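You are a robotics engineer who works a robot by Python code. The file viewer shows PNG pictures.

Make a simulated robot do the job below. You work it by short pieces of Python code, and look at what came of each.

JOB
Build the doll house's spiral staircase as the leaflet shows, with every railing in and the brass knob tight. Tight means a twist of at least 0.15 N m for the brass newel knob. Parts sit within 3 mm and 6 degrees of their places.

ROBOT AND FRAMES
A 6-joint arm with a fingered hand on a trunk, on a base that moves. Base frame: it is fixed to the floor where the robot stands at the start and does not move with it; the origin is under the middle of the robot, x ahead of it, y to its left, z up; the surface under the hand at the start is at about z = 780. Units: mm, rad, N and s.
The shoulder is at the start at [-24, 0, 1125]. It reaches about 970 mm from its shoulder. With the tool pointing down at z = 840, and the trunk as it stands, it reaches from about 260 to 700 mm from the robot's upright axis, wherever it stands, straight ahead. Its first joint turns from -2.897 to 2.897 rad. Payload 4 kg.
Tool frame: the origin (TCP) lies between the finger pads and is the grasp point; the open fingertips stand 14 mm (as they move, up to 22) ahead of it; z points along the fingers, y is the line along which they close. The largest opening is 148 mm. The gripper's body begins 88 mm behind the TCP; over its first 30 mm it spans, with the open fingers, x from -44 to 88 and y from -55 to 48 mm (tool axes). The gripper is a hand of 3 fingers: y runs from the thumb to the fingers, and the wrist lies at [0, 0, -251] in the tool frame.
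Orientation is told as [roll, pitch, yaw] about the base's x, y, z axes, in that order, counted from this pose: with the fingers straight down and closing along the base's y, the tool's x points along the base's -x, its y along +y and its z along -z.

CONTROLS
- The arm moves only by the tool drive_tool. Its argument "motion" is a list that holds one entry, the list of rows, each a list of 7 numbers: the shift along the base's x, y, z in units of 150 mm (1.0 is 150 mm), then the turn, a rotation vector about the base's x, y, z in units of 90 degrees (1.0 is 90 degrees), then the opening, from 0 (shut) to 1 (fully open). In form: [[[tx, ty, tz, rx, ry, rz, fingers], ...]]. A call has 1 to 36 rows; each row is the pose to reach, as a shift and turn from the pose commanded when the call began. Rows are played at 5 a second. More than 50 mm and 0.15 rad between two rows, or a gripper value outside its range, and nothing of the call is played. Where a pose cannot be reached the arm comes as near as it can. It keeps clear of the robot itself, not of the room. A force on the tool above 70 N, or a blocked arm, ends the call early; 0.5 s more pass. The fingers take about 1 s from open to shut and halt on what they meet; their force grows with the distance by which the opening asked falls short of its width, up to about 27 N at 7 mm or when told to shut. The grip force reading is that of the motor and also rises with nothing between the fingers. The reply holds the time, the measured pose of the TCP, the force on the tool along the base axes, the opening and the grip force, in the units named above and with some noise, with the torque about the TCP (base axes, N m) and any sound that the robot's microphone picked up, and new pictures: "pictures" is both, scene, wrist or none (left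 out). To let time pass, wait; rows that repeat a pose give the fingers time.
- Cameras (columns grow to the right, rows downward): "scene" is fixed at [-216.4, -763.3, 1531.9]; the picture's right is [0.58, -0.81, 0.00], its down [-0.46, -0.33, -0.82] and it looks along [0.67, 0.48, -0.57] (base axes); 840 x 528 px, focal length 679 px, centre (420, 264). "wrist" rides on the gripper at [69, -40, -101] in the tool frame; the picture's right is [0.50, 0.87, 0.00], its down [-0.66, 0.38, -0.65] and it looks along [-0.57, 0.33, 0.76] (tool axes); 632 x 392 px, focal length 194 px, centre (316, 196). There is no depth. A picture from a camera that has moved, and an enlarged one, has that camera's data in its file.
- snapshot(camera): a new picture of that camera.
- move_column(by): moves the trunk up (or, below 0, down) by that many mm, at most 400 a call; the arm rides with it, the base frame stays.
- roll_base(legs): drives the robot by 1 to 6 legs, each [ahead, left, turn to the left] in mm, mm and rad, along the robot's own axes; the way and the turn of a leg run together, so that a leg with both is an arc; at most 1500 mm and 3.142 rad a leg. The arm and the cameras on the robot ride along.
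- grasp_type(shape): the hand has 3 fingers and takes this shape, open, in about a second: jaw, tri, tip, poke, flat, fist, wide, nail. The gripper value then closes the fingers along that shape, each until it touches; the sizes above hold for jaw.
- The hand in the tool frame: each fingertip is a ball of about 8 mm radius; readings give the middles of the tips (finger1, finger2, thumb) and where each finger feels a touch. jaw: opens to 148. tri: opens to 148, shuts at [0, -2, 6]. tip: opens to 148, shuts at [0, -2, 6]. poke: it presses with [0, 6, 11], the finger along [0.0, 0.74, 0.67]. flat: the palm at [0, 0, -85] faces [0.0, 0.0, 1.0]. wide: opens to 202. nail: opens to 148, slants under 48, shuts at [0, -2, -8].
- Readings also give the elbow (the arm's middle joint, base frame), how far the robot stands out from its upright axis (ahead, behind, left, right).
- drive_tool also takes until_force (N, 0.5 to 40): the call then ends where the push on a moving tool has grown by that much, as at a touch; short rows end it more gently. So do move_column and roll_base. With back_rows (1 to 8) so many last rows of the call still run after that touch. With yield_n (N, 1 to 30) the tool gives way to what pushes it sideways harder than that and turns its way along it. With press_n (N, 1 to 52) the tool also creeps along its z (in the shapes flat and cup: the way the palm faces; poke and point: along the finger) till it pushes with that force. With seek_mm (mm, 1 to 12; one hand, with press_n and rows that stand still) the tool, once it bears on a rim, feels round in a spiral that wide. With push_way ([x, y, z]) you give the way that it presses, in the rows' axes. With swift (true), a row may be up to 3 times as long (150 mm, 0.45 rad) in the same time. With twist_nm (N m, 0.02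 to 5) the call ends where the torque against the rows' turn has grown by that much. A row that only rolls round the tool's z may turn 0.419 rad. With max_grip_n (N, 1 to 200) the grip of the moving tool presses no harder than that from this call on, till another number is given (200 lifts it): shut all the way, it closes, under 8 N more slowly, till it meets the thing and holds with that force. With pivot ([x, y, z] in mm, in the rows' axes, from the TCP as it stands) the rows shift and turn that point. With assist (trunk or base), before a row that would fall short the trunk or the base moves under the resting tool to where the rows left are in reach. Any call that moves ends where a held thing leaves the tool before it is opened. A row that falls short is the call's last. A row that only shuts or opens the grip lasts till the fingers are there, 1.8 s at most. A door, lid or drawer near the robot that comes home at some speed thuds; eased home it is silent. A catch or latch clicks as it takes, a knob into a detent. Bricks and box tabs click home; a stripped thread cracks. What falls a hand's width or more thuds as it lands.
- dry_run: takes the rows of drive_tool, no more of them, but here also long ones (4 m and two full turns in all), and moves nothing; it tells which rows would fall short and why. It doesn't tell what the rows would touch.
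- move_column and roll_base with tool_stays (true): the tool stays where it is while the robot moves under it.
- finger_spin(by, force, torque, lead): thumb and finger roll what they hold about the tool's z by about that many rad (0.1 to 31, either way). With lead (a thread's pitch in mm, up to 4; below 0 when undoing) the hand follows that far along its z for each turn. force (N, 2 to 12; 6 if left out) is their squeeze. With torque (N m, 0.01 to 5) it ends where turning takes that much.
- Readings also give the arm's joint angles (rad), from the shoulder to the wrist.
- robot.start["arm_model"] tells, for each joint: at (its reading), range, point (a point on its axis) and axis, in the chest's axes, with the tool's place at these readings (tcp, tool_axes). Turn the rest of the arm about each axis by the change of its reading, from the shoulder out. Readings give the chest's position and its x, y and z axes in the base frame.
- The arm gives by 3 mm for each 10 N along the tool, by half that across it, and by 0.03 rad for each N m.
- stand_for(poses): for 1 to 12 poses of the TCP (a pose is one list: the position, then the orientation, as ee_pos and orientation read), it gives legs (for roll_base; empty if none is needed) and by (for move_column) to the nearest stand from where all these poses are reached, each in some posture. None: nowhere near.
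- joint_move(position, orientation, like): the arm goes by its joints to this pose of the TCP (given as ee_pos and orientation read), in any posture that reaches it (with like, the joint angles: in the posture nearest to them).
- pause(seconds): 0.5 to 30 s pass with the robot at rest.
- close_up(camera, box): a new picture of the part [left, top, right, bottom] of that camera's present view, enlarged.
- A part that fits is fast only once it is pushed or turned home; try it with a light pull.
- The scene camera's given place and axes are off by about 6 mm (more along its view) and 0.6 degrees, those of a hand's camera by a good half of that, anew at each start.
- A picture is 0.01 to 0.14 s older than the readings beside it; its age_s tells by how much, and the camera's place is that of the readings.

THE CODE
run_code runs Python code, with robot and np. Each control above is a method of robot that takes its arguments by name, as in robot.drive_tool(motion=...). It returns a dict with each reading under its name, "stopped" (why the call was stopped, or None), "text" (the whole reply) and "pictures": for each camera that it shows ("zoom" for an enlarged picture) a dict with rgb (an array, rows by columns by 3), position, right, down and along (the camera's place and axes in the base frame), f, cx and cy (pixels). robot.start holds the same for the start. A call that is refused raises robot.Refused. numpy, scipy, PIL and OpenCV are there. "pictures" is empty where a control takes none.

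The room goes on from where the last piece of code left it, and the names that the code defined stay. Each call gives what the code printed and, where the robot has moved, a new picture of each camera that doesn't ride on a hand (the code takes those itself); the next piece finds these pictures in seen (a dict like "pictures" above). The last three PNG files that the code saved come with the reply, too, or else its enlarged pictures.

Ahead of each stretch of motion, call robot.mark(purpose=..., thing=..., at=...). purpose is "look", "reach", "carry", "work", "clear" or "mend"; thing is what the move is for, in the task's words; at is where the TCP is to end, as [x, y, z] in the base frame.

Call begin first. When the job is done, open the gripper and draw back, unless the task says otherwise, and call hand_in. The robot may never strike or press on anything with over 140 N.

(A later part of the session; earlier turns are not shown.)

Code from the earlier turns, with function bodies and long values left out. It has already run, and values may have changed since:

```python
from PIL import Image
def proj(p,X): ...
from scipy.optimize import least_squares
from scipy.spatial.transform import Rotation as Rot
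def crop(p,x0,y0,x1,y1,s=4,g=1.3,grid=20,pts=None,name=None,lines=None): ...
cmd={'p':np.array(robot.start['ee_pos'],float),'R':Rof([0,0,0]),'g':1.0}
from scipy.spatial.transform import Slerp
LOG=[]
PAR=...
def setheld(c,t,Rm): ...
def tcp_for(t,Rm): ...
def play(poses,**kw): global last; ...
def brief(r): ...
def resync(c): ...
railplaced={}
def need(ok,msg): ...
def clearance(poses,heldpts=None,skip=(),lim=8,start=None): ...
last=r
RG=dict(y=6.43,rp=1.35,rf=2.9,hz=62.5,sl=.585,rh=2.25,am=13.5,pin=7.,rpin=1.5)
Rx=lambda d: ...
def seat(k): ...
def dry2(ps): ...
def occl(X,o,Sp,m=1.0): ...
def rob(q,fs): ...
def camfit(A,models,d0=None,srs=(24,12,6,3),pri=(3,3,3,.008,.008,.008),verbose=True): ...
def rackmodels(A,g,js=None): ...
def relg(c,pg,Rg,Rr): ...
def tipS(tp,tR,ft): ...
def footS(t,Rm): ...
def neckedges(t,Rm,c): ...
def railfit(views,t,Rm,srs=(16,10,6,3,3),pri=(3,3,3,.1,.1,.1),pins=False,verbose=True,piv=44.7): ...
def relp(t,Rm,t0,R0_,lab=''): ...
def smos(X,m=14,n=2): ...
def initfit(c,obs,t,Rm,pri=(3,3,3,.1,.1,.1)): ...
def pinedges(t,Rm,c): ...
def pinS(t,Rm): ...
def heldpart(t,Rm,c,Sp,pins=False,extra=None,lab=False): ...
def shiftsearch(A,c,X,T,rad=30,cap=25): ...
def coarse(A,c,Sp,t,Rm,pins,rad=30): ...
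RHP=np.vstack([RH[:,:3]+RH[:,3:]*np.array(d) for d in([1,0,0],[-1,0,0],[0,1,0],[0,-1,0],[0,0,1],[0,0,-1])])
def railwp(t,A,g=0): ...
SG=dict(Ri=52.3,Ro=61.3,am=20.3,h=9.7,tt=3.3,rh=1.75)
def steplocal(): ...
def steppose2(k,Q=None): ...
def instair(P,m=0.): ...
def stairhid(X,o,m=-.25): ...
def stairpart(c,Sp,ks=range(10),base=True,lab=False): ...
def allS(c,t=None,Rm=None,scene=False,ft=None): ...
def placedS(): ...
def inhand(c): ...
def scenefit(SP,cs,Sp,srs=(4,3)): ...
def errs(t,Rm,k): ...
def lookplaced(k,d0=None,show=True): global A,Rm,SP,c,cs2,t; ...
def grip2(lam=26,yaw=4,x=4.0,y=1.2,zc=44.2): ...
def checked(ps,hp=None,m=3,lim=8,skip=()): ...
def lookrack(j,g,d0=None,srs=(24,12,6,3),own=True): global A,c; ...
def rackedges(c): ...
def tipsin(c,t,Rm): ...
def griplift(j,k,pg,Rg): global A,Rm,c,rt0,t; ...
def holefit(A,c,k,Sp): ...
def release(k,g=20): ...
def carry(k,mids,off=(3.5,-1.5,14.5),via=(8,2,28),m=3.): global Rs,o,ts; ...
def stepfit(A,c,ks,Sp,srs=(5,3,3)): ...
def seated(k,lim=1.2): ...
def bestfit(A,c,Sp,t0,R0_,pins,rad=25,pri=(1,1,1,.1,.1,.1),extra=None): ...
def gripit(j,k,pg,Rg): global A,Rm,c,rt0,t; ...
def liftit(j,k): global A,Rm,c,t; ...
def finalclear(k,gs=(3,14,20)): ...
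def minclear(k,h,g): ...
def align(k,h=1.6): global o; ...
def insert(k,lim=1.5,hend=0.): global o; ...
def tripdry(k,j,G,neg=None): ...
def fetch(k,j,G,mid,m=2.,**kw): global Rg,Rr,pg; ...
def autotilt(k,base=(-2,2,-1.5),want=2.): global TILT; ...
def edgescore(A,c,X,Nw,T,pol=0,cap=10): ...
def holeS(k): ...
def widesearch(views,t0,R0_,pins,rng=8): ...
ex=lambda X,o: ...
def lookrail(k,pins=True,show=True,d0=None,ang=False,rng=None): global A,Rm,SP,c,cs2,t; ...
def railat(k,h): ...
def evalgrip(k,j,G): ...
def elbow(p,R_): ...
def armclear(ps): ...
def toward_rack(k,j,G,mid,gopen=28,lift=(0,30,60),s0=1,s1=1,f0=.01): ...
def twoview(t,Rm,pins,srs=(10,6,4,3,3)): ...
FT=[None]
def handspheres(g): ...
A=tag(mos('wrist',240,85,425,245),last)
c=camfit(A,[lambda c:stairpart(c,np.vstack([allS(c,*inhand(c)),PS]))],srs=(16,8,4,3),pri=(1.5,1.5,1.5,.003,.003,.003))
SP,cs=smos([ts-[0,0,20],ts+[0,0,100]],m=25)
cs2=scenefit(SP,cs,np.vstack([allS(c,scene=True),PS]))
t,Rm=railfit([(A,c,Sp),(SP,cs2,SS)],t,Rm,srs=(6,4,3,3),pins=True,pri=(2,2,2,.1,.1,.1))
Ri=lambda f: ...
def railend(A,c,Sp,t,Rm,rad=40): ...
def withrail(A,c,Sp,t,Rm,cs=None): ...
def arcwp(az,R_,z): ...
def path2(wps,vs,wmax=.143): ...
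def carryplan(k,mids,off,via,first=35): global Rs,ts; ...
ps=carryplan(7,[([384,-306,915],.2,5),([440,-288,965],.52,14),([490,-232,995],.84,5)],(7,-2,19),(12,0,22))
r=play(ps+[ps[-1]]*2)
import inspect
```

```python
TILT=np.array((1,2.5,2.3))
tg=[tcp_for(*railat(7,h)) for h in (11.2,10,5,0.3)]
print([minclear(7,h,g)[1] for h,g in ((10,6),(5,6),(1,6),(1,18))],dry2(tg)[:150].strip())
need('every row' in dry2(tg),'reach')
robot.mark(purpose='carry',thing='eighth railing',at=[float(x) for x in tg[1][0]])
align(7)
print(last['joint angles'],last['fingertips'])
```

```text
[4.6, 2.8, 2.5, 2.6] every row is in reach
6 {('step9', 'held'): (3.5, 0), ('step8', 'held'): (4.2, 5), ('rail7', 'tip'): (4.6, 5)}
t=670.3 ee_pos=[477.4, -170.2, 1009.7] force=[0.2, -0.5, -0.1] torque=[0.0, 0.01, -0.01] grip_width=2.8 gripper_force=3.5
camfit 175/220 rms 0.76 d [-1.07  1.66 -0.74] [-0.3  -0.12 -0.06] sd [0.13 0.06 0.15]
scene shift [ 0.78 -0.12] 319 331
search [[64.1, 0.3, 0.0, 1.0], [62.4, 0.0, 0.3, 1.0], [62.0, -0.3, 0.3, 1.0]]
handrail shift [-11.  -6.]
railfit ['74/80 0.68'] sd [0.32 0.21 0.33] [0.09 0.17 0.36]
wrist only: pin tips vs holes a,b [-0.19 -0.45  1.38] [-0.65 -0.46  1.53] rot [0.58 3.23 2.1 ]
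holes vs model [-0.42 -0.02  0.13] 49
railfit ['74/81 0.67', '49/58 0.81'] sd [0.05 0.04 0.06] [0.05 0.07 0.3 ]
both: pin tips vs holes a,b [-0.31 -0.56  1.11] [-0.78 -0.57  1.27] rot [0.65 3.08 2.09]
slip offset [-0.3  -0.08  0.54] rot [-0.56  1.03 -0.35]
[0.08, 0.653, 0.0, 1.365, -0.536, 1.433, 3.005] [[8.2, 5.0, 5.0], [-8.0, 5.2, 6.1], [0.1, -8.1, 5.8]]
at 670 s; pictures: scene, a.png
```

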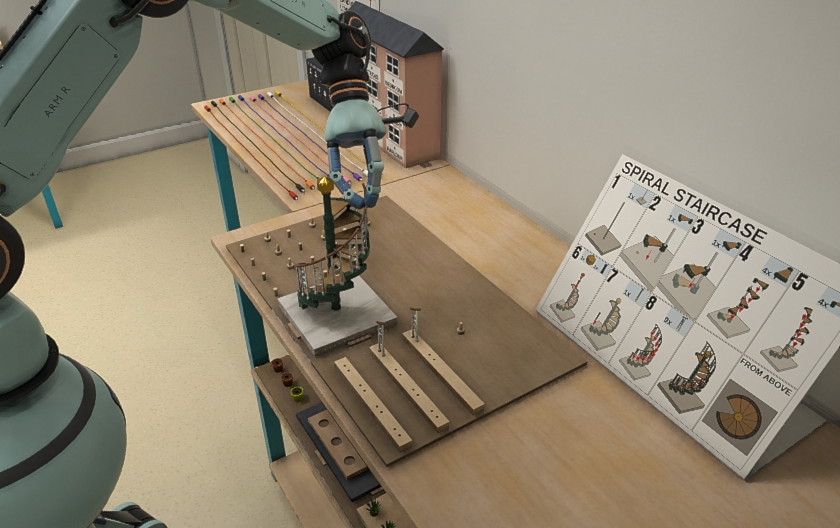

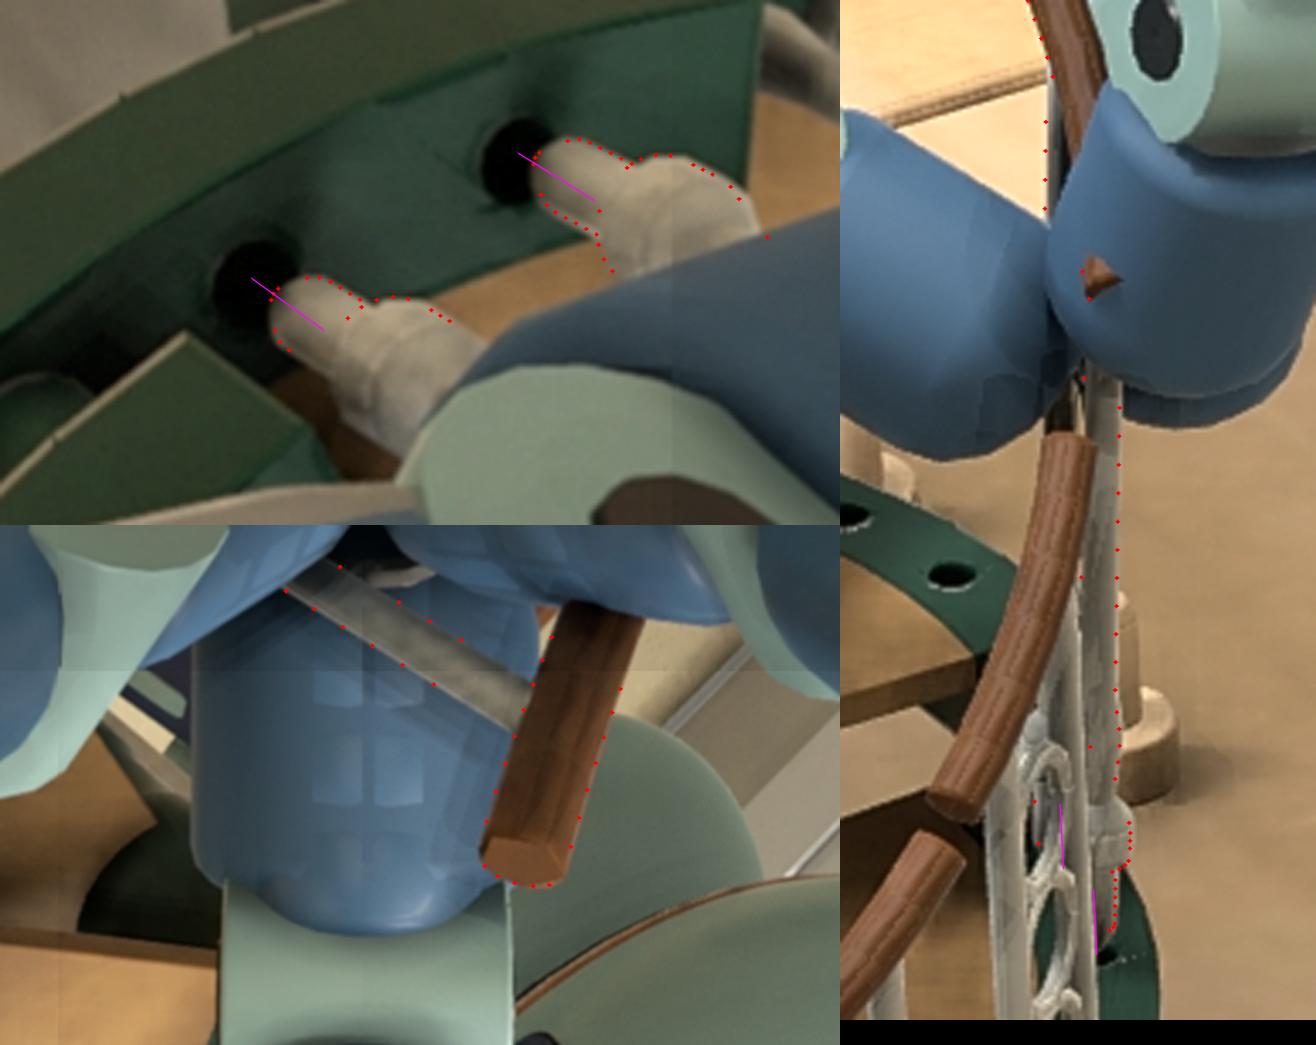

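```python
resync(c);setheld(c,t,Rm)
tg=[tcp_for(*railat(7,h)) for h in (9.3,8,5,2,0.3)]
d=dry2(tg);print(d[:200]); print(last['text'].split('joints allow')[1][:60])
if 'every row' not in d:
    for T in [(1,3,2.5),(1.5,3,2.5),(1.5,3,3)]:
        TILT=np.array(T,float);d=dry2([tcp_for(*railat(7,h)) for h in (9.3,8,5,2,0.3)]);print(T,d[:100])
        if 'every row' in d: break
need('every row' in d,'reach')
insert(7,lim=1.5,hend=.3);print(last['joint angles'])
```

```text
every row is in reach

 a turn about the tool's z of: [0.0, -5.934]
trunk travel le
{('rail7', 'tip'): (1.8, 6)}
STOP stopped in row 6: the force on the tool changed by as much as was aske t=672.1 ee_pos=[477.9, -168.9, 1007.1] force=[-0.4, -0.3, 0.8] torque=[-0.01, 0.04, -0.02] grip_width=2.9 gripper_force=4.0 [[7.9, 4.2, 5.3], [-8.0, 5.2, 6.1], [-0.3, -8.5, 5.3]] [[4.4, 5.1, 3.5], [-3.9, 0.4, 4.6], [-3.2, -2.1, 4.9]]
camfit 170/201 rms 0.70 d [-0.81  0.2  -0.25] [-0.24 -0.03 -0.09] sd [0.11 0.06 0.13]
scene shift [0.74 0.23] 305 317
search [[31.2, -1.0, 0.0, 1.0], [30.8, -1.3, 0.3, 1.0], [30.7, -1.3, 0.0, 1.0]]
handrail shift [-6. -2.]
railfit ['39/42 0.56'] sd [0.36 0.24 0.39] [0.12 0.21 0.53]
wrist only: pin tips vs holes a,b [ 0.54 -1.14 -0.26] [-0.41 -1.17 -0.34] rot [-0.52  3.51  4.21]
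railfit ['35/42 0.54', '55/68 0.82'] sd [0.05 0.05 0.07] [0.08 0.1  0.41]
both: pin tips vs holes a,b [ 0.87 -0.88 -0.34] [ 0.27 -0.89 -0.41] rot [-0.36  2.91  2.66]
slip offset [-0.21 -0.81  0.61] rot [-1.36  0.51  0.44]
vs seat offset [ 0.99 -0.82  8.01] rot [-0.36  2.91  2.66]
[0.08, 0.649, 0.0, 1.374, -0.538, 1.417, 3.016]
at 672 s; pictures: scene, a.png
```

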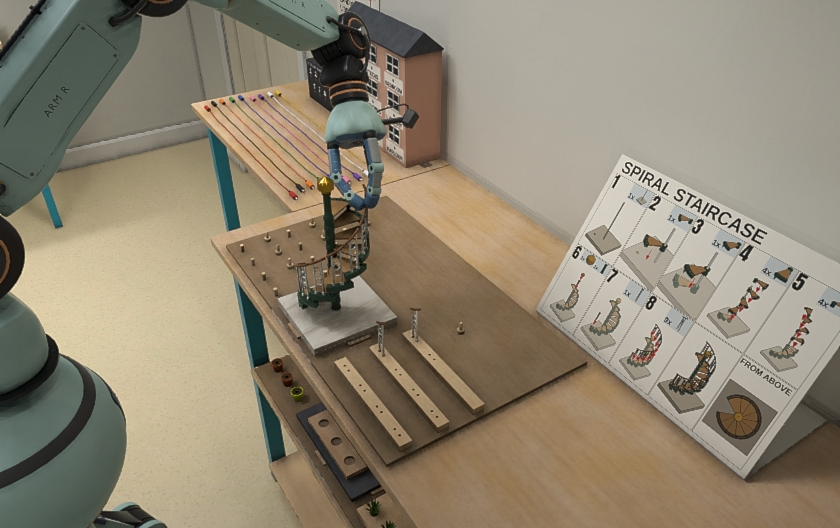

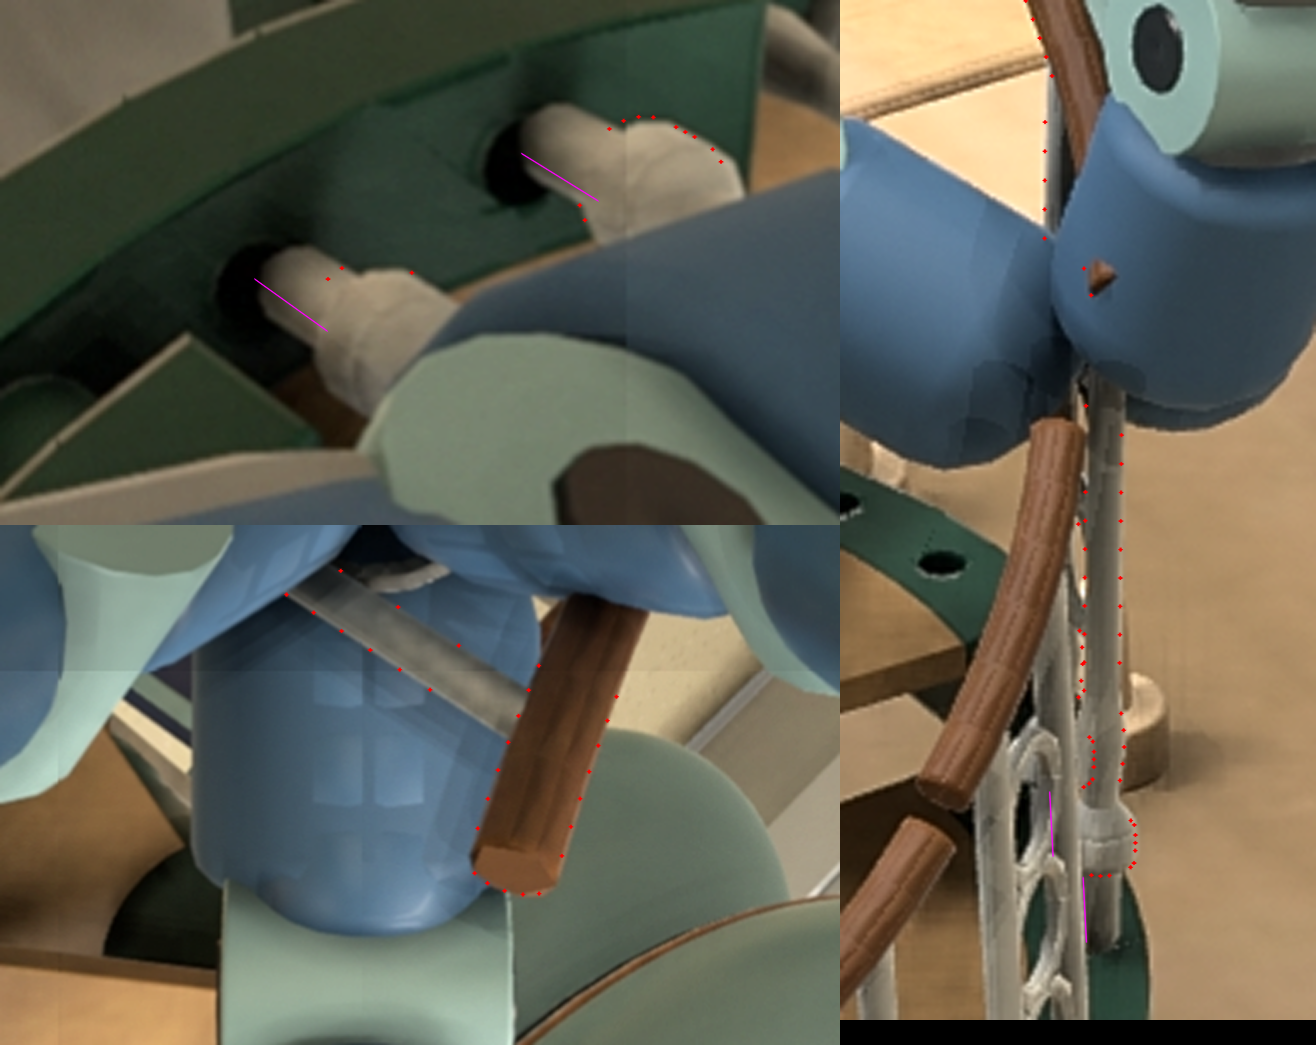

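```python
print(cmd['p'],c['tp'],last['ee_pos'])
o=lookrail(7,pins=True,d0=c['d'],ang=True,rng=3)
print(PAR['st7'],PAR['st8'])
twoview(7) if 0 else None
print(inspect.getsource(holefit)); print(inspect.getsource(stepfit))
```

```text
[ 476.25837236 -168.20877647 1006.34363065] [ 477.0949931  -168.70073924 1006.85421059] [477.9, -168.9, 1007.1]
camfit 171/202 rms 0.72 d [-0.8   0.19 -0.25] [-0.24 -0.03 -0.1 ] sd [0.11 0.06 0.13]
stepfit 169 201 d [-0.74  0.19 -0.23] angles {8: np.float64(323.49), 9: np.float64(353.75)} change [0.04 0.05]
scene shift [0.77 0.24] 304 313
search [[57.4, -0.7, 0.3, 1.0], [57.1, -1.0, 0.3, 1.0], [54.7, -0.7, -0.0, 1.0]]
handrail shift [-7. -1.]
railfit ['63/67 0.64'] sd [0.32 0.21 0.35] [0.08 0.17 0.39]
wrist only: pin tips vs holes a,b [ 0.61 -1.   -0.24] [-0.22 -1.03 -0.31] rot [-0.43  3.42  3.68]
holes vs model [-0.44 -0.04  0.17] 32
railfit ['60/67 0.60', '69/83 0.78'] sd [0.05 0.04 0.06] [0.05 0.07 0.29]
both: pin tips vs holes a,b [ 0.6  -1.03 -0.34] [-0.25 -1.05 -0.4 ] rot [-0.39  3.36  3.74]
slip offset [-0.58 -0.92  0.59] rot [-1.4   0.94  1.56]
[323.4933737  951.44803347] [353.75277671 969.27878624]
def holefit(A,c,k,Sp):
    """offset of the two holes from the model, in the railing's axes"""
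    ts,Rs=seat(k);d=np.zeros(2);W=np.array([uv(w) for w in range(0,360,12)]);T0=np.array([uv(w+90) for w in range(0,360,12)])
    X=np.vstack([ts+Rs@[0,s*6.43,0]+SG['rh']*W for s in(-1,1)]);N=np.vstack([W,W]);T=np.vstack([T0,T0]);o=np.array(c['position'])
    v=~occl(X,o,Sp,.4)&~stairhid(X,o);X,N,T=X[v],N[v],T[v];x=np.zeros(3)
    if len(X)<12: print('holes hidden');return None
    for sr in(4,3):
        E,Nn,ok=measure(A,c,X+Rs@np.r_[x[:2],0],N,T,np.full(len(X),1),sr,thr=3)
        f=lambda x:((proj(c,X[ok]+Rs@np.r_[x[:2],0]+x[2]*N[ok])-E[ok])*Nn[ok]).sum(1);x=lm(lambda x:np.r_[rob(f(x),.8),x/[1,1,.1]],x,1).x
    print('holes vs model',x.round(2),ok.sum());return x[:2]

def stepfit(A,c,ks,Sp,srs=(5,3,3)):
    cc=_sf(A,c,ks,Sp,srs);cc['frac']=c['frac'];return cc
at 672 s; pictures: a.png
```

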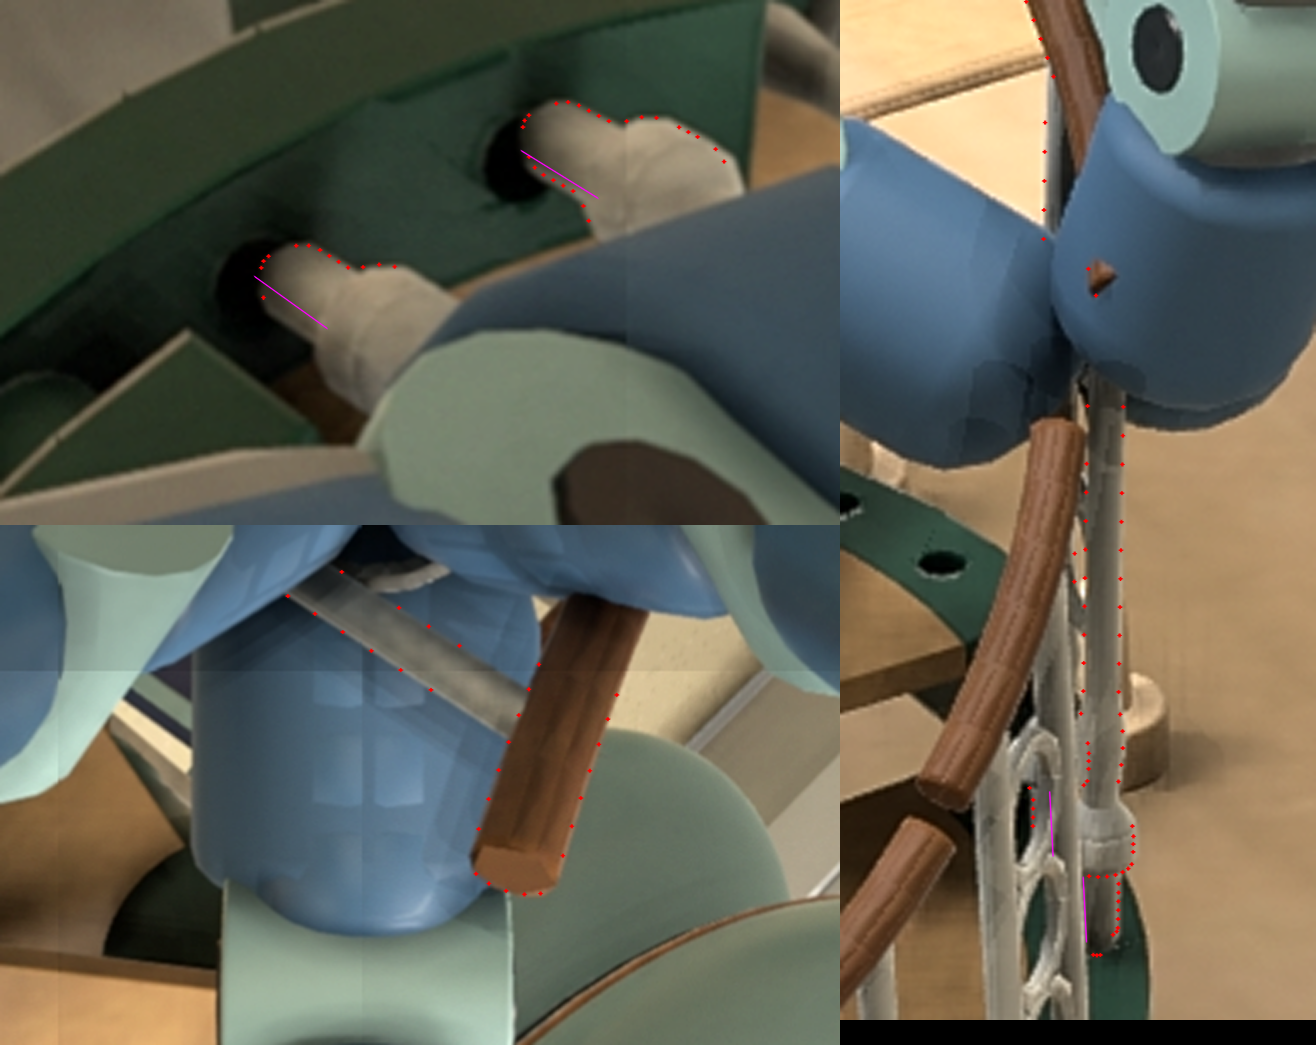

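```python
AM=robot.start['arm_model']
def FK(q,r=None):
    r=r or last
    R_=np.eye(3);p=np.zeros(3)
    for i in range(7):
        ax=np.array(AM['axis'][i]);
        if not ax.any(): continue
        ax=ax/np.linalg.norm(ax);Ri_=Rot.from_rotvec(ax*(q[i]-AM['at'][i])).as_matrix();pt=np.array(AM['point'][i])
        p=p+R_@(pt-Ri_@pt);R_=R_@Ri_
    C=np.array(r['chest axes']).T;cp=np.array(r['chest position'])
    return cp+C@(p+R_@np.array(AM['tcp'])),C@R_@np.array(AM['tool_axes']).T
print([k for k in last if k!='text'])
q0=np.array(last['joint angles']);pF,RF=FK(q0);print(pF,c['tp'],np.degrees(Rot.from_matrix(RF@c['tR'].T).as_rotvec()))
def IK(p,R_,q0=None,ref=None):
    q0=np.array(last['joint angles']) if q0 is None else q0
    pF,RF=FK(np.array(last['joint angles']));pr,Rr_=ref or (c['tp'],c['tR']);dp=pF-pr;dR=RF@Rr_.T
    idx=[0,1,3,4,5,6]
    def f(x):
        q=q0.copy();q[idx]=x;a,b=FK(q);return np.r_[a-p-dp,200*Rot.from_matrix(b@(dR@R_).T).as_rotvec()]
    s=least_squares(f,q0[idx]);q=q0.copy();q[idx]=s.x;return q
resync(c);setheld(c,t,Rm)
for T in [(-.4,3.4,3.7),(1,2.5,2.3),(1,3,3.5),(2,3,3),(2,2,2),(2.5,3,2),(2,3.5,2.5),(3,3,2)]:
    TILT=np.array(T,float)
    print(T,[IK(*tcp_for(*railat(7,h)))[6].round(3) for h in (9.3,5,0.3)],[minclear(7,h,g)[1] for h,g in ((5,6),(1,6),(1,18))])
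```

```text
['stopped', 't', 'ee_pos', 'orientation', 'force', 'torque', 'grip_width', 'gripper_force', 'shape', 'fingertips', 'touch', 'joint angles', 'elbow', "joints allow a turn about the tool's z of", 'trunk travel left (down, up)', 'robot x, y, heading', 'stands out', 'chest position', 'chest axes', 'stopped in row 6', 'pictures']
[ 478.86888896 -169.20262515 1008.28873531] [ 477.16067369 -168.70753155 1006.86724401] [0.22318885 0.05292298 0.06592236]
(-0.4, 3.4, 3.7) [np.float64(3.015), np.float64(3.02), np.float64(3.025)] [3.2, 3.1, 2.5]
(1, 2.5, 2.3) [np.float64(3.034), np.float64(3.039), np.float64(3.044)] [1.4, 1.4, 0.9]
(1, 3, 3.5) [np.float64(3.015), np.float64(3.02), np.float64(3.025)] [1.9, 1.9, 1.6]
(2, 3, 3) [np.float64(3.012), np.float64(3.016), np.float64(3.022)] [1.2, 1.2, 1.2]
(2, 2, 2) [np.float64(3.04), np.float64(3.044), np.float64(3.05)] [0.3, 0.4, 0.1]
(2.5, 3, 2) [np.float64(3.016), np.float64(3.021), np.float64(3.026)] [0.7, 0.8, 0.9]
(2, 3.5, 2.5) [np.float64(3.006), np.float64(3.011), np.float64(3.016)] [1.5, 1.5, 1.6]
(3, 3, 2) [np.float64(3.012), np.float64(3.017), np.float64(3.022)] [0.4, 0.5, 0.8]
at 672 s; pictures: none, as the robot has not moved
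```

```python
TILT=np.array((0,2.5,1.))
p_,R__=tcp_for(*railat(7,0.3))
print(IK(p_,R__).round(3))
for d in [(20,0,0),(0,20,0),(0,0,20),(0,0,-20),(0,0,-60),(0,0,40)]:
    print('chest shift',d,IK(p_-np.array(d,float),R__).round(3))
# how the chest has moved with the trunk in the log
import itertools
seen_=set()
for r_,cm in LOG:
    key=tuple(np.round(r_['chest position'],-1))
    if key not in seen_:
        seen_.add(key);print(r_['t'],r_['chest position'],r_['chest axes'][0],r_['trunk travel left (down, up)'])
for T in [(0,4,3.5),(0,4.5,3.5),(1,4,3.5),(1,4.5,3),(0,5,3),(1,5,3),(1,4.5,3.7)]:
    TILT=np.array(T,float)
    print(T,[IK(*tcp_for(*railat(7,h)))[6].round(3) for h in (9.3,5,0.3)],[minclear(7,h,g)[1] for h,g in ((5,6),(1,6),(1,18))])
print(RG,SG)
```

```text
[ 0.084  0.664  0.     1.367 -0.523  1.417  3.061]
chest shift (20, 0, 0) [ 0.087  0.614  0.     1.464 -0.528  1.375  3.083]
chest shift (0, 20, 0) [ 0.118  0.669  0.     1.357 -0.533  1.405  3.033]
chest shift (0, 0, 20) [ 0.083  0.692  0.     1.378 -0.526  1.384  3.081]
chest shift (0, 0, -20) [ 0.084  0.638  0.     1.353 -0.52   1.451  3.041]
chest shift (0, 0, -60) [ 0.085  0.592  0.     1.315 -0.517  1.524  2.998]
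chest shift (0, 0, 40) [ 0.083  0.721  0.     1.385 -0.53   1.352  3.1  ]
4.0 [-53.9, -0.2, 1128.8] [0.9912, 0.0, -0.1323] [-275.0, 42.0]
330.1 [-56.6, 0.9, 1129.9] [0.9914, 0.0, -0.1308] [-275.0, 42.0]
(0, 4, 3.5) [np.float64(3.002), np.float64(3.007), np.float64(3.012)] [3.3, 3.2, 2.8]
(0, 4.5, 3.5) [np.float64(2.992), np.float64(2.997), np.float64(3.002)] [3.7, 3.5, 3.3]
(1, 4, 3.5) [np.float64(2.995), np.float64(3.0), np.float64(3.005)] [2.7, 2.6, 2.5]
(1, 4.5, 3) [np.float64(2.989), np.float64(2.994), np.float64(3.0)] [2.9, 2.9, 2.9]
(0, 5, 3) [np.float64(2.986), np.float64(2.991), np.float64(2.997)] [3.9, 3.8, 3.6]
(1, 5, 3) [np.float64(2.98), np.float64(2.985), np.float64(2.99)] [3.3, 3.2, 3.3]
(1, 4.5, 3.7) [np.float64(2.984), np.float64(2.989), np.float64(2.994)] [3.0, 3.0, 3.0]
{'y': 6.43, 'rp': 1.35, 'rf': np.float64(2.672976910281786), 'hz': np.float64(62.103064763583234), 'sl': np.float64(0.5978627664113677), 'rh': np.float64(2.072218292221579), 'am': np.float64(13.377643569925226), 'pin': 8.4, 'rpin': 1.6, 'pc': 6.2, 'rt': 0.55} {'Ri': 52.3, 'Ro': 61.3, 'am': 21.0, 'h': 9.7, 'tt': 3.3, 'rh': 1.75}
at 672 s; pictures: none, as the robot has not moved
```

```python
TILT=np.array((1,4.7,2.6));HOFF=np.array((-.35,0,0))
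resync(c);setheld(c,t,Rm)
def railat(k,h):
    # pin tips are centred on the holes when they reach the surface
    ts,Rs=seat(k);Rt=Rs@Rot.from_rotvec(np.radians(TILT)).as_matrix();return ts+Rs@HOFF-[0,0,1.5]+Rt[:,2]*(h+1.5),Rt
tg=tcp_for(*railat(7,9.5));print(IK(*tg).round(3));errs(*railat(7,9.5),7)
p0=cmd['p'].copy();R0_=cmd['R'].copy();Sl=Slerp([0,1],Rot.from_matrix([R0_,tg[1]]))
ps=[(p0+[0,0,1.2],R0_,0),(p0*.5+tg[0]*.5+[0,0,1.2],Sl(.5).as_matrix(),0),(tg[0]+[0,0,.6],tg[1],0),tg+(0,),tg+(0,)]
print(clearance(ps,RHP,lim=5),dry2([q[:2] for q in ps]))
robot.mark(purpose='mend',thing='eighth railing',at=[float(x) for x in tg[0]])
r=play(ps);print(brief(r),r['joint angles'],r['fingertips'])
o=lookrail(7,d0=c['d'])
```

```text
[ 0.096  0.655  0.     1.347 -0.502  1.435  2.989]
pin tips vs holes a,b [ 0.15 -0.03  0.97] [-0.42 -0.05  1.22] rot [1.  4.7 2.6]
{('step8', 'held'): (3.7, 0), ('rail7', 'tip'): (3.9, 0)} every row is in reach

t=673.5 ee_pos=[478.9, -170.5, 1009.4] force=[-0.9, 0.6, -0.2] torque=[0.02, -0.01, 0.02] grip_width=2.9 gripper_force=4.2 [0.094, 0.656, 0.0, 1.349, -0.508, 1.435, 2.991] [[7.9, 4.2, 5.3], [-8.0, 5.2, 6.1], [-0.3, -8.5, 5.3]]
camfit 193/232 rms 0.76 d [-1.53  0.87 -1.53] [-0.16 -0.03 -0.11] sd [0.11 0.06 0.13]
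scene shift [ 0.8 -0.1] 313 329
search [[63.0, 0.3, -1.0, 1.0], [62.4, 0.3, -0.7, 1.0], [58.7, -0.3, -0.3, 0.0]]
handrail shift [-9. -6.]
railfit ['63/70 0.69'] sd [0.34 0.21 0.38] [0.09 0.19 0.42]
wrist only: pin tips vs holes a,b [ 0.39 -0.57  1.04] [-0.26 -0.59  1.14] rot [0.33 4.58 2.9 ]
holes vs model [-0.41 -0.07  0.15] 37
railfit ['65/69 0.74', '56/76 0.86'] sd [0.06 0.05 0.08] [0.06 0.08 0.33]
both: pin tips vs holes a,b [ 0.23 -0.67  0.73] [-0.34 -0.69  0.84] rot [0.4  4.34 2.54]
slip offset [ 0.35 -0.03  0.13] rot [-0.2  -0.31 -0.15]
at 674 s; pictures: scene, a.png
```

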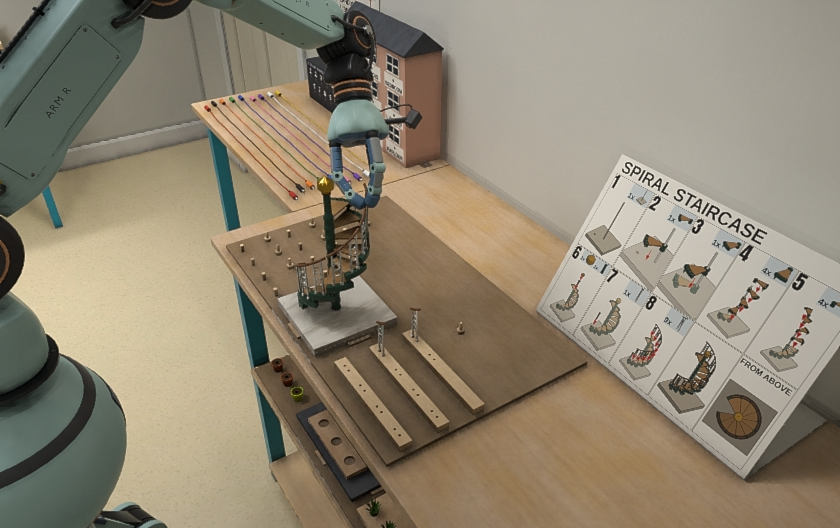

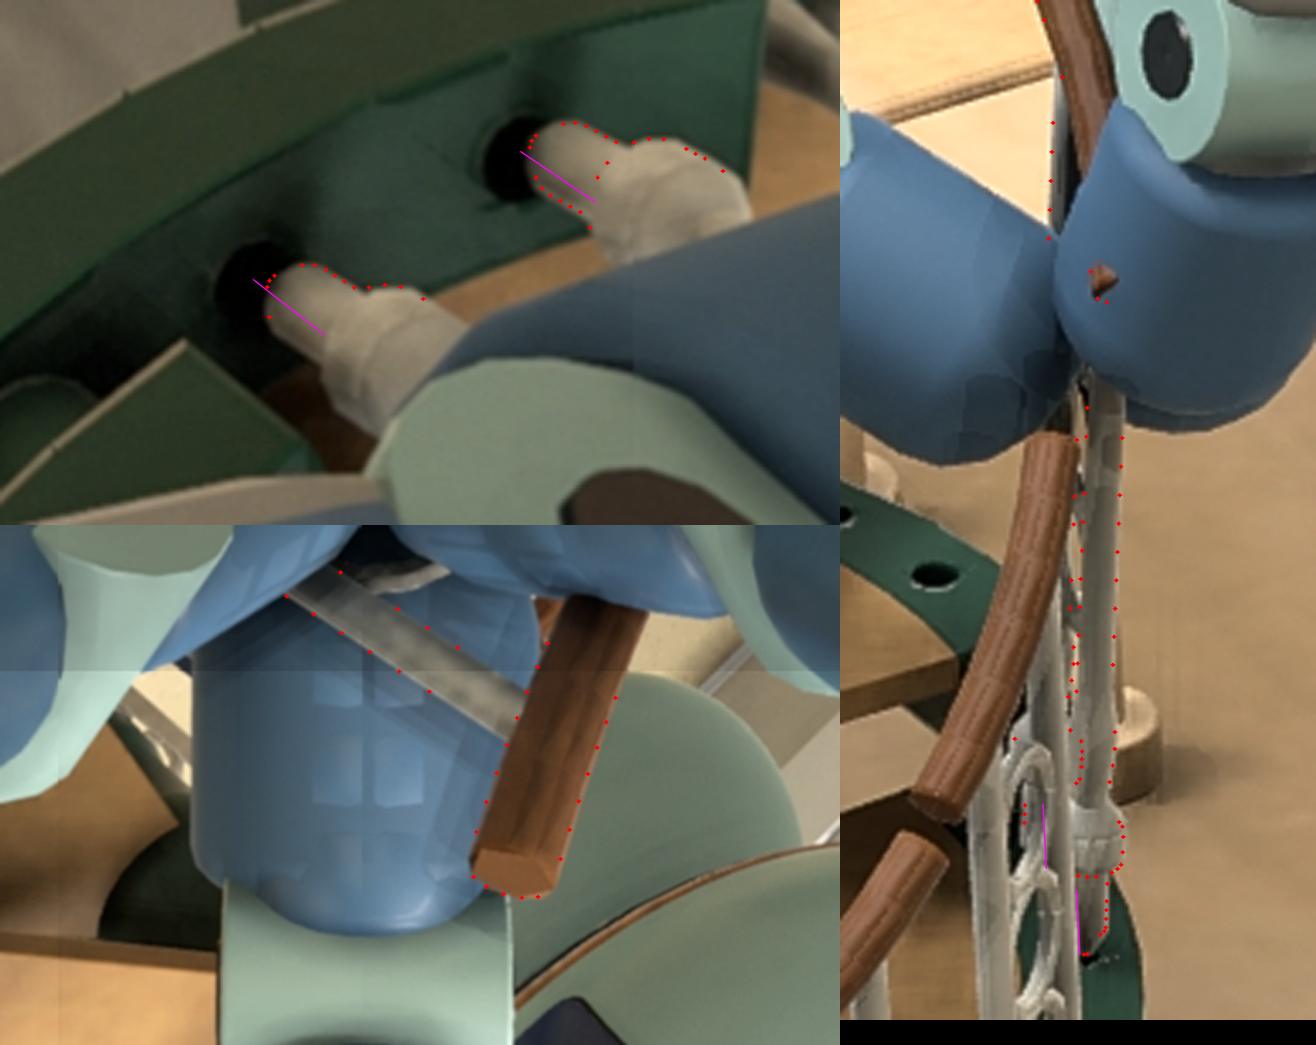

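```python
resync(c);setheld(c,t,Rm);ts,Rs=seat(7)
TILT=np.degrees(Rot.from_matrix(Rs.T@Rm).as_rotvec());HOFF=np.array((-.45,.15,0))
Gp=Rm.T@(cmd['p']+cmd['R']@[0,0,6]-t);print('grip point',Gp)
def pose(h,f):
    tq,Rq=railat(7,h);Tl=TILT*[1,1-f,1];Ru=Rs@Rot.from_rotvec(np.radians(Tl)).as_matrix()
    tu=ts+Rs@HOFF-[0,0,1.5]+Ru[:,2]*(h+1.5)
    return (tu+Ru@Gp-cmd['R']@[0,0,6],cmd['R'].copy(),0)
ps=[pose(*a) for a in [(9.3,0),(9.1,0),(8.2,0),(7.2,0),(6,0),(5,.05),(4,.2),(3,.35),(2,.5),(1,.55),(.4,.55),(.4,.55)]]
print(clearance(ps,None,lim=5),[IK(*q[:2])[6].round(3) for q in ps[::3]],(ps[0][0]-cmd['p'])@Rs)
robot.mark(purpose='work',thing='eighth railing',at=[float(x) for x in ps[-1][0]])
r=play(ps,until_force=3);print(brief(r),r['joint angles'],r['fingertips'],r.get('touch'))
o=lookrail(7,pins=False,d0=c['d']);relp(t,Rm,ts,Rs,'vs seat')
```

```text
grip point [ 1.45062279  0.36547173 42.7243679 ]
{('rail7', 'tip'): (1.5, 8)} [np.float64(2.992), np.float64(2.994), np.float64(2.999), np.float64(3.004)] [-0.215293    0.81633343  0.1116076 ]
t=676.1 ee_pos=[476.2, -166.6, 1001.7] force=[0.0, -1.3, 0.0] torque=[-0.05, 0.0, -0.01] grip_width=2.6 gripper_force=4.1 [0.089, 0.661, 0.0, 1.363, -0.51, 1.421, 3.005] [[6.3, 4.0, 4.1], [-8.0, 5.2, 6.1], [-0.2, -8.3, 6.6]] [None, [-3.9, 0.7, 4.8], [-2.9, -4.1, 6.0]]
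camfit 188/223 rms 0.74 d [-0.74 -0.35 -1.18] [-0.21 -0.13 -0.11] sd [0.09 0.06 0.11]
scene shift [0.79 0.34] 254 273
search [[35.2, -0.3, -3.3, 0.0], [35.0, 0.0, -3.3, 0.0], [33.9, 0.3, -3.3, 1.0]]
handrail shift [-3. -3.]
railfit ['56/65 0.54'] sd [0.35 0.2  0.34] [0.08 0.22 0.39]
wrist only: pin tips vs holes a,b [-0.4  -0.09 -7.24] [-1.04 -0.1  -7.23] rot [0.02 1.51 2.87]
railfit ['56/65 0.57', '36/44 0.47'] sd [0.05 0.04 0.06] [0.05 0.07 0.3 ]
both: pin tips vs holes a,b [-0.27  0.01 -7.01] [-0.9  -0.   -7.01] rot [-0.01  1.6   2.8 ]
slip offset [ 2.15 -0.27 -0.25] rot [-0.5  -2.62  0.26]
vs seat offset [-0.35  0.01  1.39] rot [-0.01  1.6   2.8 ]
at 676 s; pictures: scene, a.png
```

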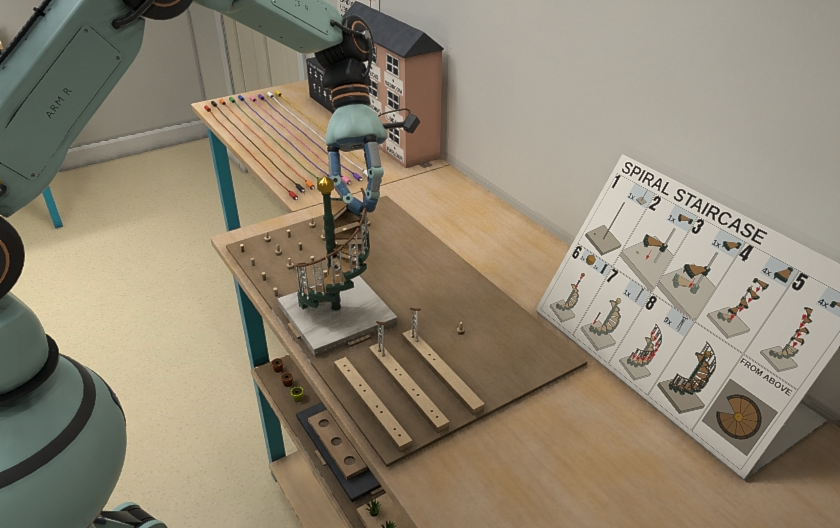

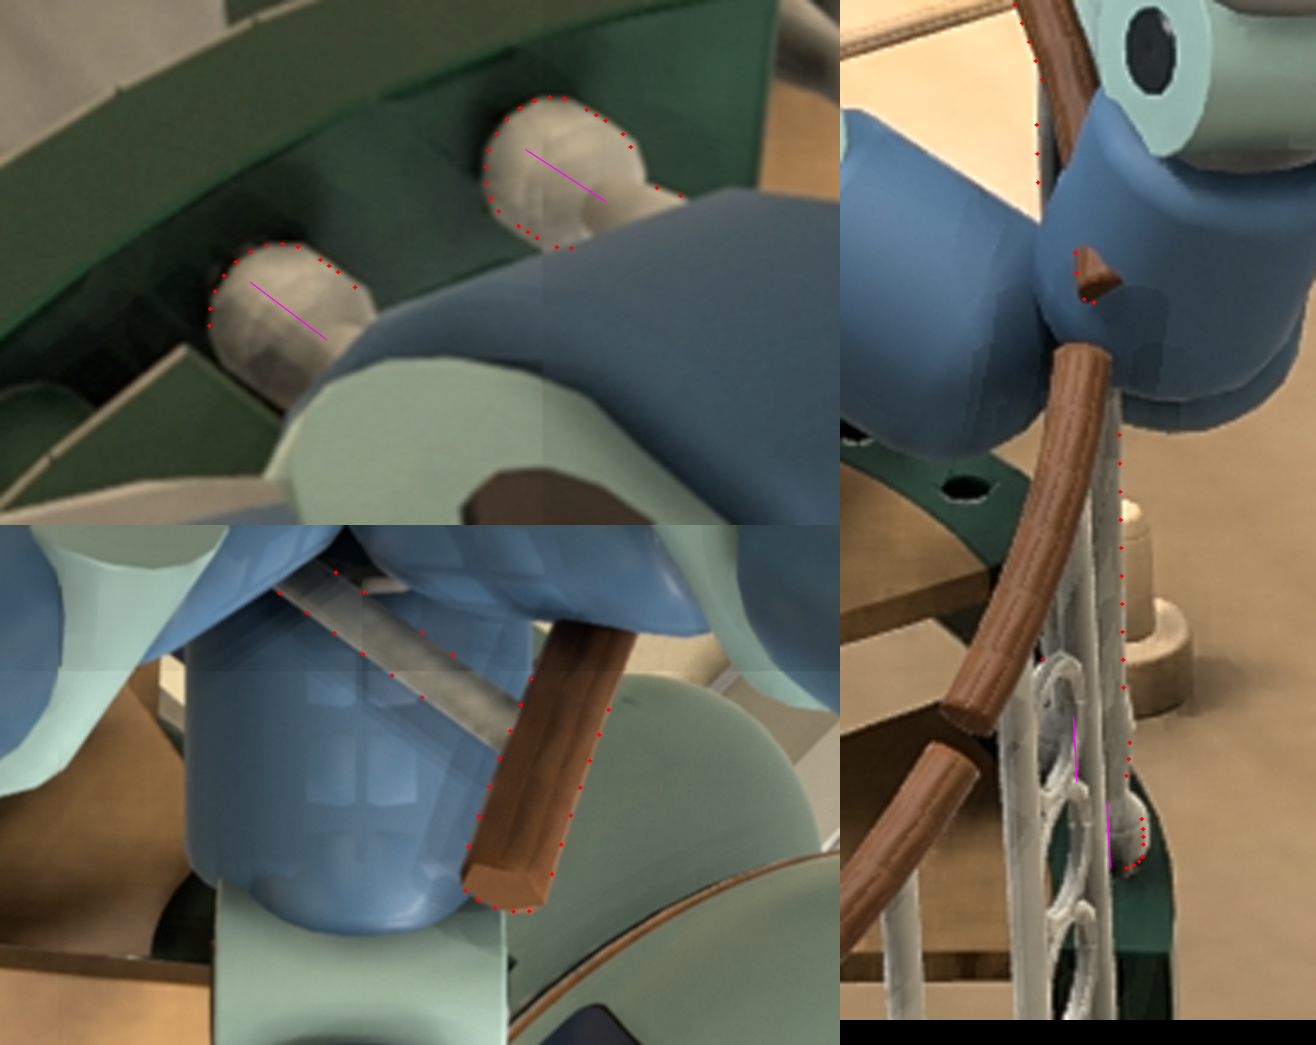

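```python
FT[0]=None;HOFF=np.array((-.25,0,0));release(7);seated(7);print(last['joint angles'])
```

```text
{('rail7', 'tip'): 0.8}
t=677.9 ee_pos=[476.2, -166.6, 1001.7] force=[1.0, -0.5, 0.8] mean force=[0.01, -0.1, -0.01] torque=[0.02, -0.01, 0.02] grip_width=18.8 gripper_force=0.0 [[15.8, 9.5, 5.6], [-14.7, 9.6, 5.9], [-0.2, -17.6, 6.7]] None
camfit 185/253 rms 0.71 d [-0.78 -0.45 -1.35] [-0.15 -0.03 -0.22] sd [0.09 0.05 0.09]
scene shift [0.99 0.05] 230 238
coarse [-12. -12.] [-5. -1.]
railfit ['62/72 0.61', '59/71 0.65'] sd [0.09 0.11 0.04] [0.12 0.1  0.25]
vs seat offset [ 2.05  1.1  -0.5 ] rot [ 0.79 -2.16 -2.94]
tips in railing frame [[9.7, -13.1, 55.1], [-15.8, 0.2, 44.8], [11.3, 10.9, 34.8]]
Traceback (most recent call last):
  File "code267", line 1, in <module>
    FT[0]=None;HOFF=np.array((-.25,0,0));release(7);seated(7);print(last['joint angles'])
                                                    ~~~~~~^^^
  File "code212", line 2, in seated
    ts,Rs=seat(k);need(np.linalg.norm(t-ts)<lim and np.degrees(Rot.from_matrix(Rm@Rs.T).magnitude())<3.5,'not seated')
                  ~~~~^^^^^^^^^^^^^^^^^^^^^^^^^^^^^^^^^^^^^^^^^^^^^^^^^^^^^^^^^^^^^^^^^^^^^^^^^^^^^^^^^^^^^^^^^^^^^^^^
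  File "code37", line 4, in need
    if not ok: raise Halt(msg)
               ^^^^^^^^^^^^^^^
Halt: not seated
at 678 s; pictures: scene, a.png
```

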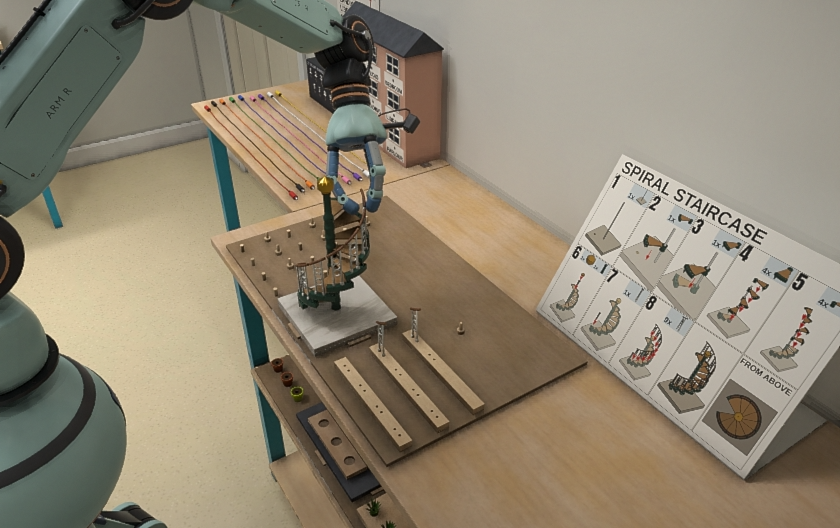

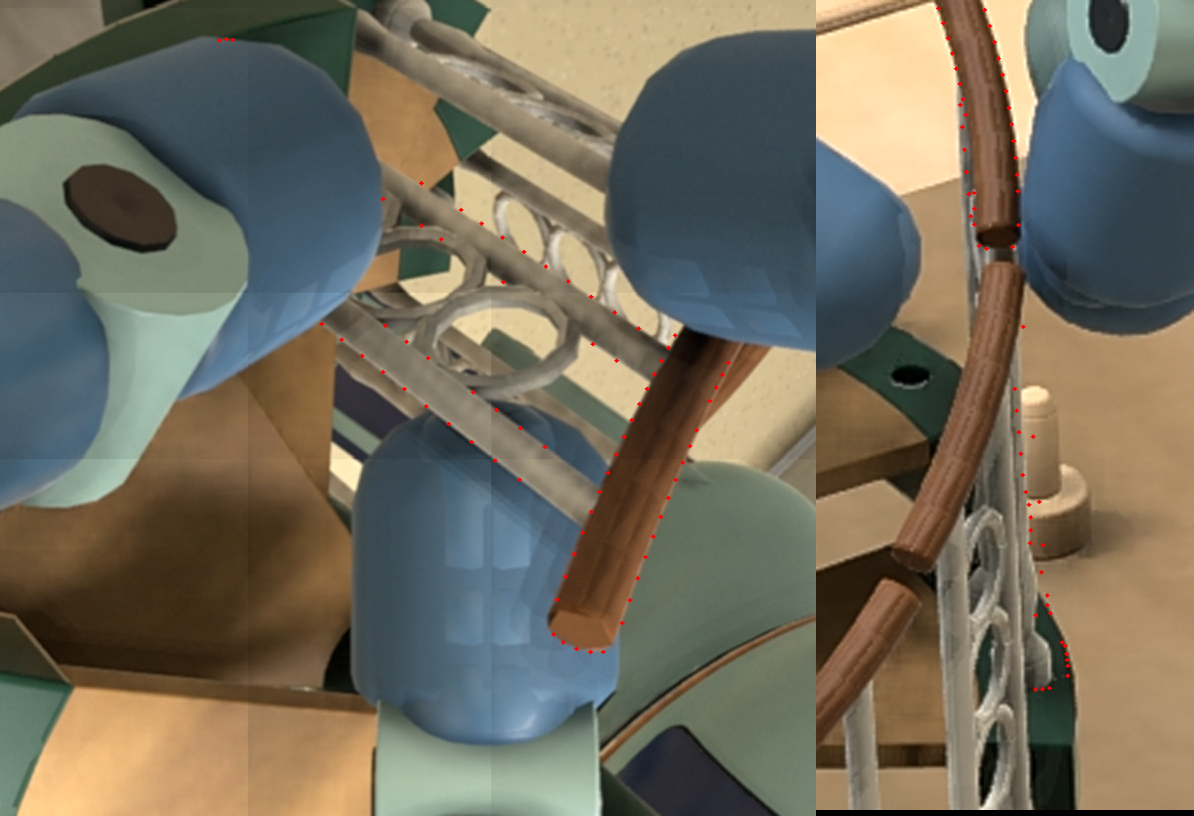

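```python
ts,Rs=seat(7);railplaced.pop(7);PS=placedS();railplaced[7]=seat(7)
Sp=allS(c);SS=np.vstack([allS(c,scene=True),PS])
ex=lambda X,o:stairhid(X+[0,0,.8],o)|(occl(X,o,PS,.3) if len(PS) else False)|((X[:,2]<ts[2]-.8)&(np.hypot(*(X[:,:2]-ts[:2]).T)<10))
t,Rm=railfit([(A,c,Sp,ex),(SP,cs2,SS,ex)],ts+Rs@[-.35,0,0],Rs@Rot.from_rotvec(np.radians([0,1,0])).as_matrix(),srs=(8,6,4,3,3),pins=False,pri=(.5,.5,1,.1,.1,.1));relp(t,Rm,ts,Rs,'vs seat')
pw,psn=railfit.pts;us=proj(cs2,t+Rm@[0,0,30]).astype(int)
i1=crop(A,300,350,800,850,s=2,g=1.4,grid=0,pts=proj(c,pw));i2=crop(SP,max(0,us[0]-70),max(0,us[1]-140),us[0]+70,us[1]+160,s=3.4,g=1.5,grid=0,pts=proj(cs2,psn))
hh=max(i1.shape[0],i2.shape[0]);Image.fromarray(np.hstack([np.pad(i,((0,hh-i.shape[0]),(0,0),(0,0))) for i in(i1,i2)])).save('a.png');tipsin(c,t,Rm)
```

```text
railfit ['63/70 0.64', '63/73 0.59'] sd [0.04 0.04 0.05] [0.13 0.11 0.25]
vs seat offset [ 0.31  0.41 -0.54] rot [ 0.24 -0.55 -2.  ]
tips in railing frame [[9.6, -13.1, 55.2], [-15.3, 0.8, 44.4], [12.3, 11.1, 35.2]]
at 678 s; pictures: a.png
```

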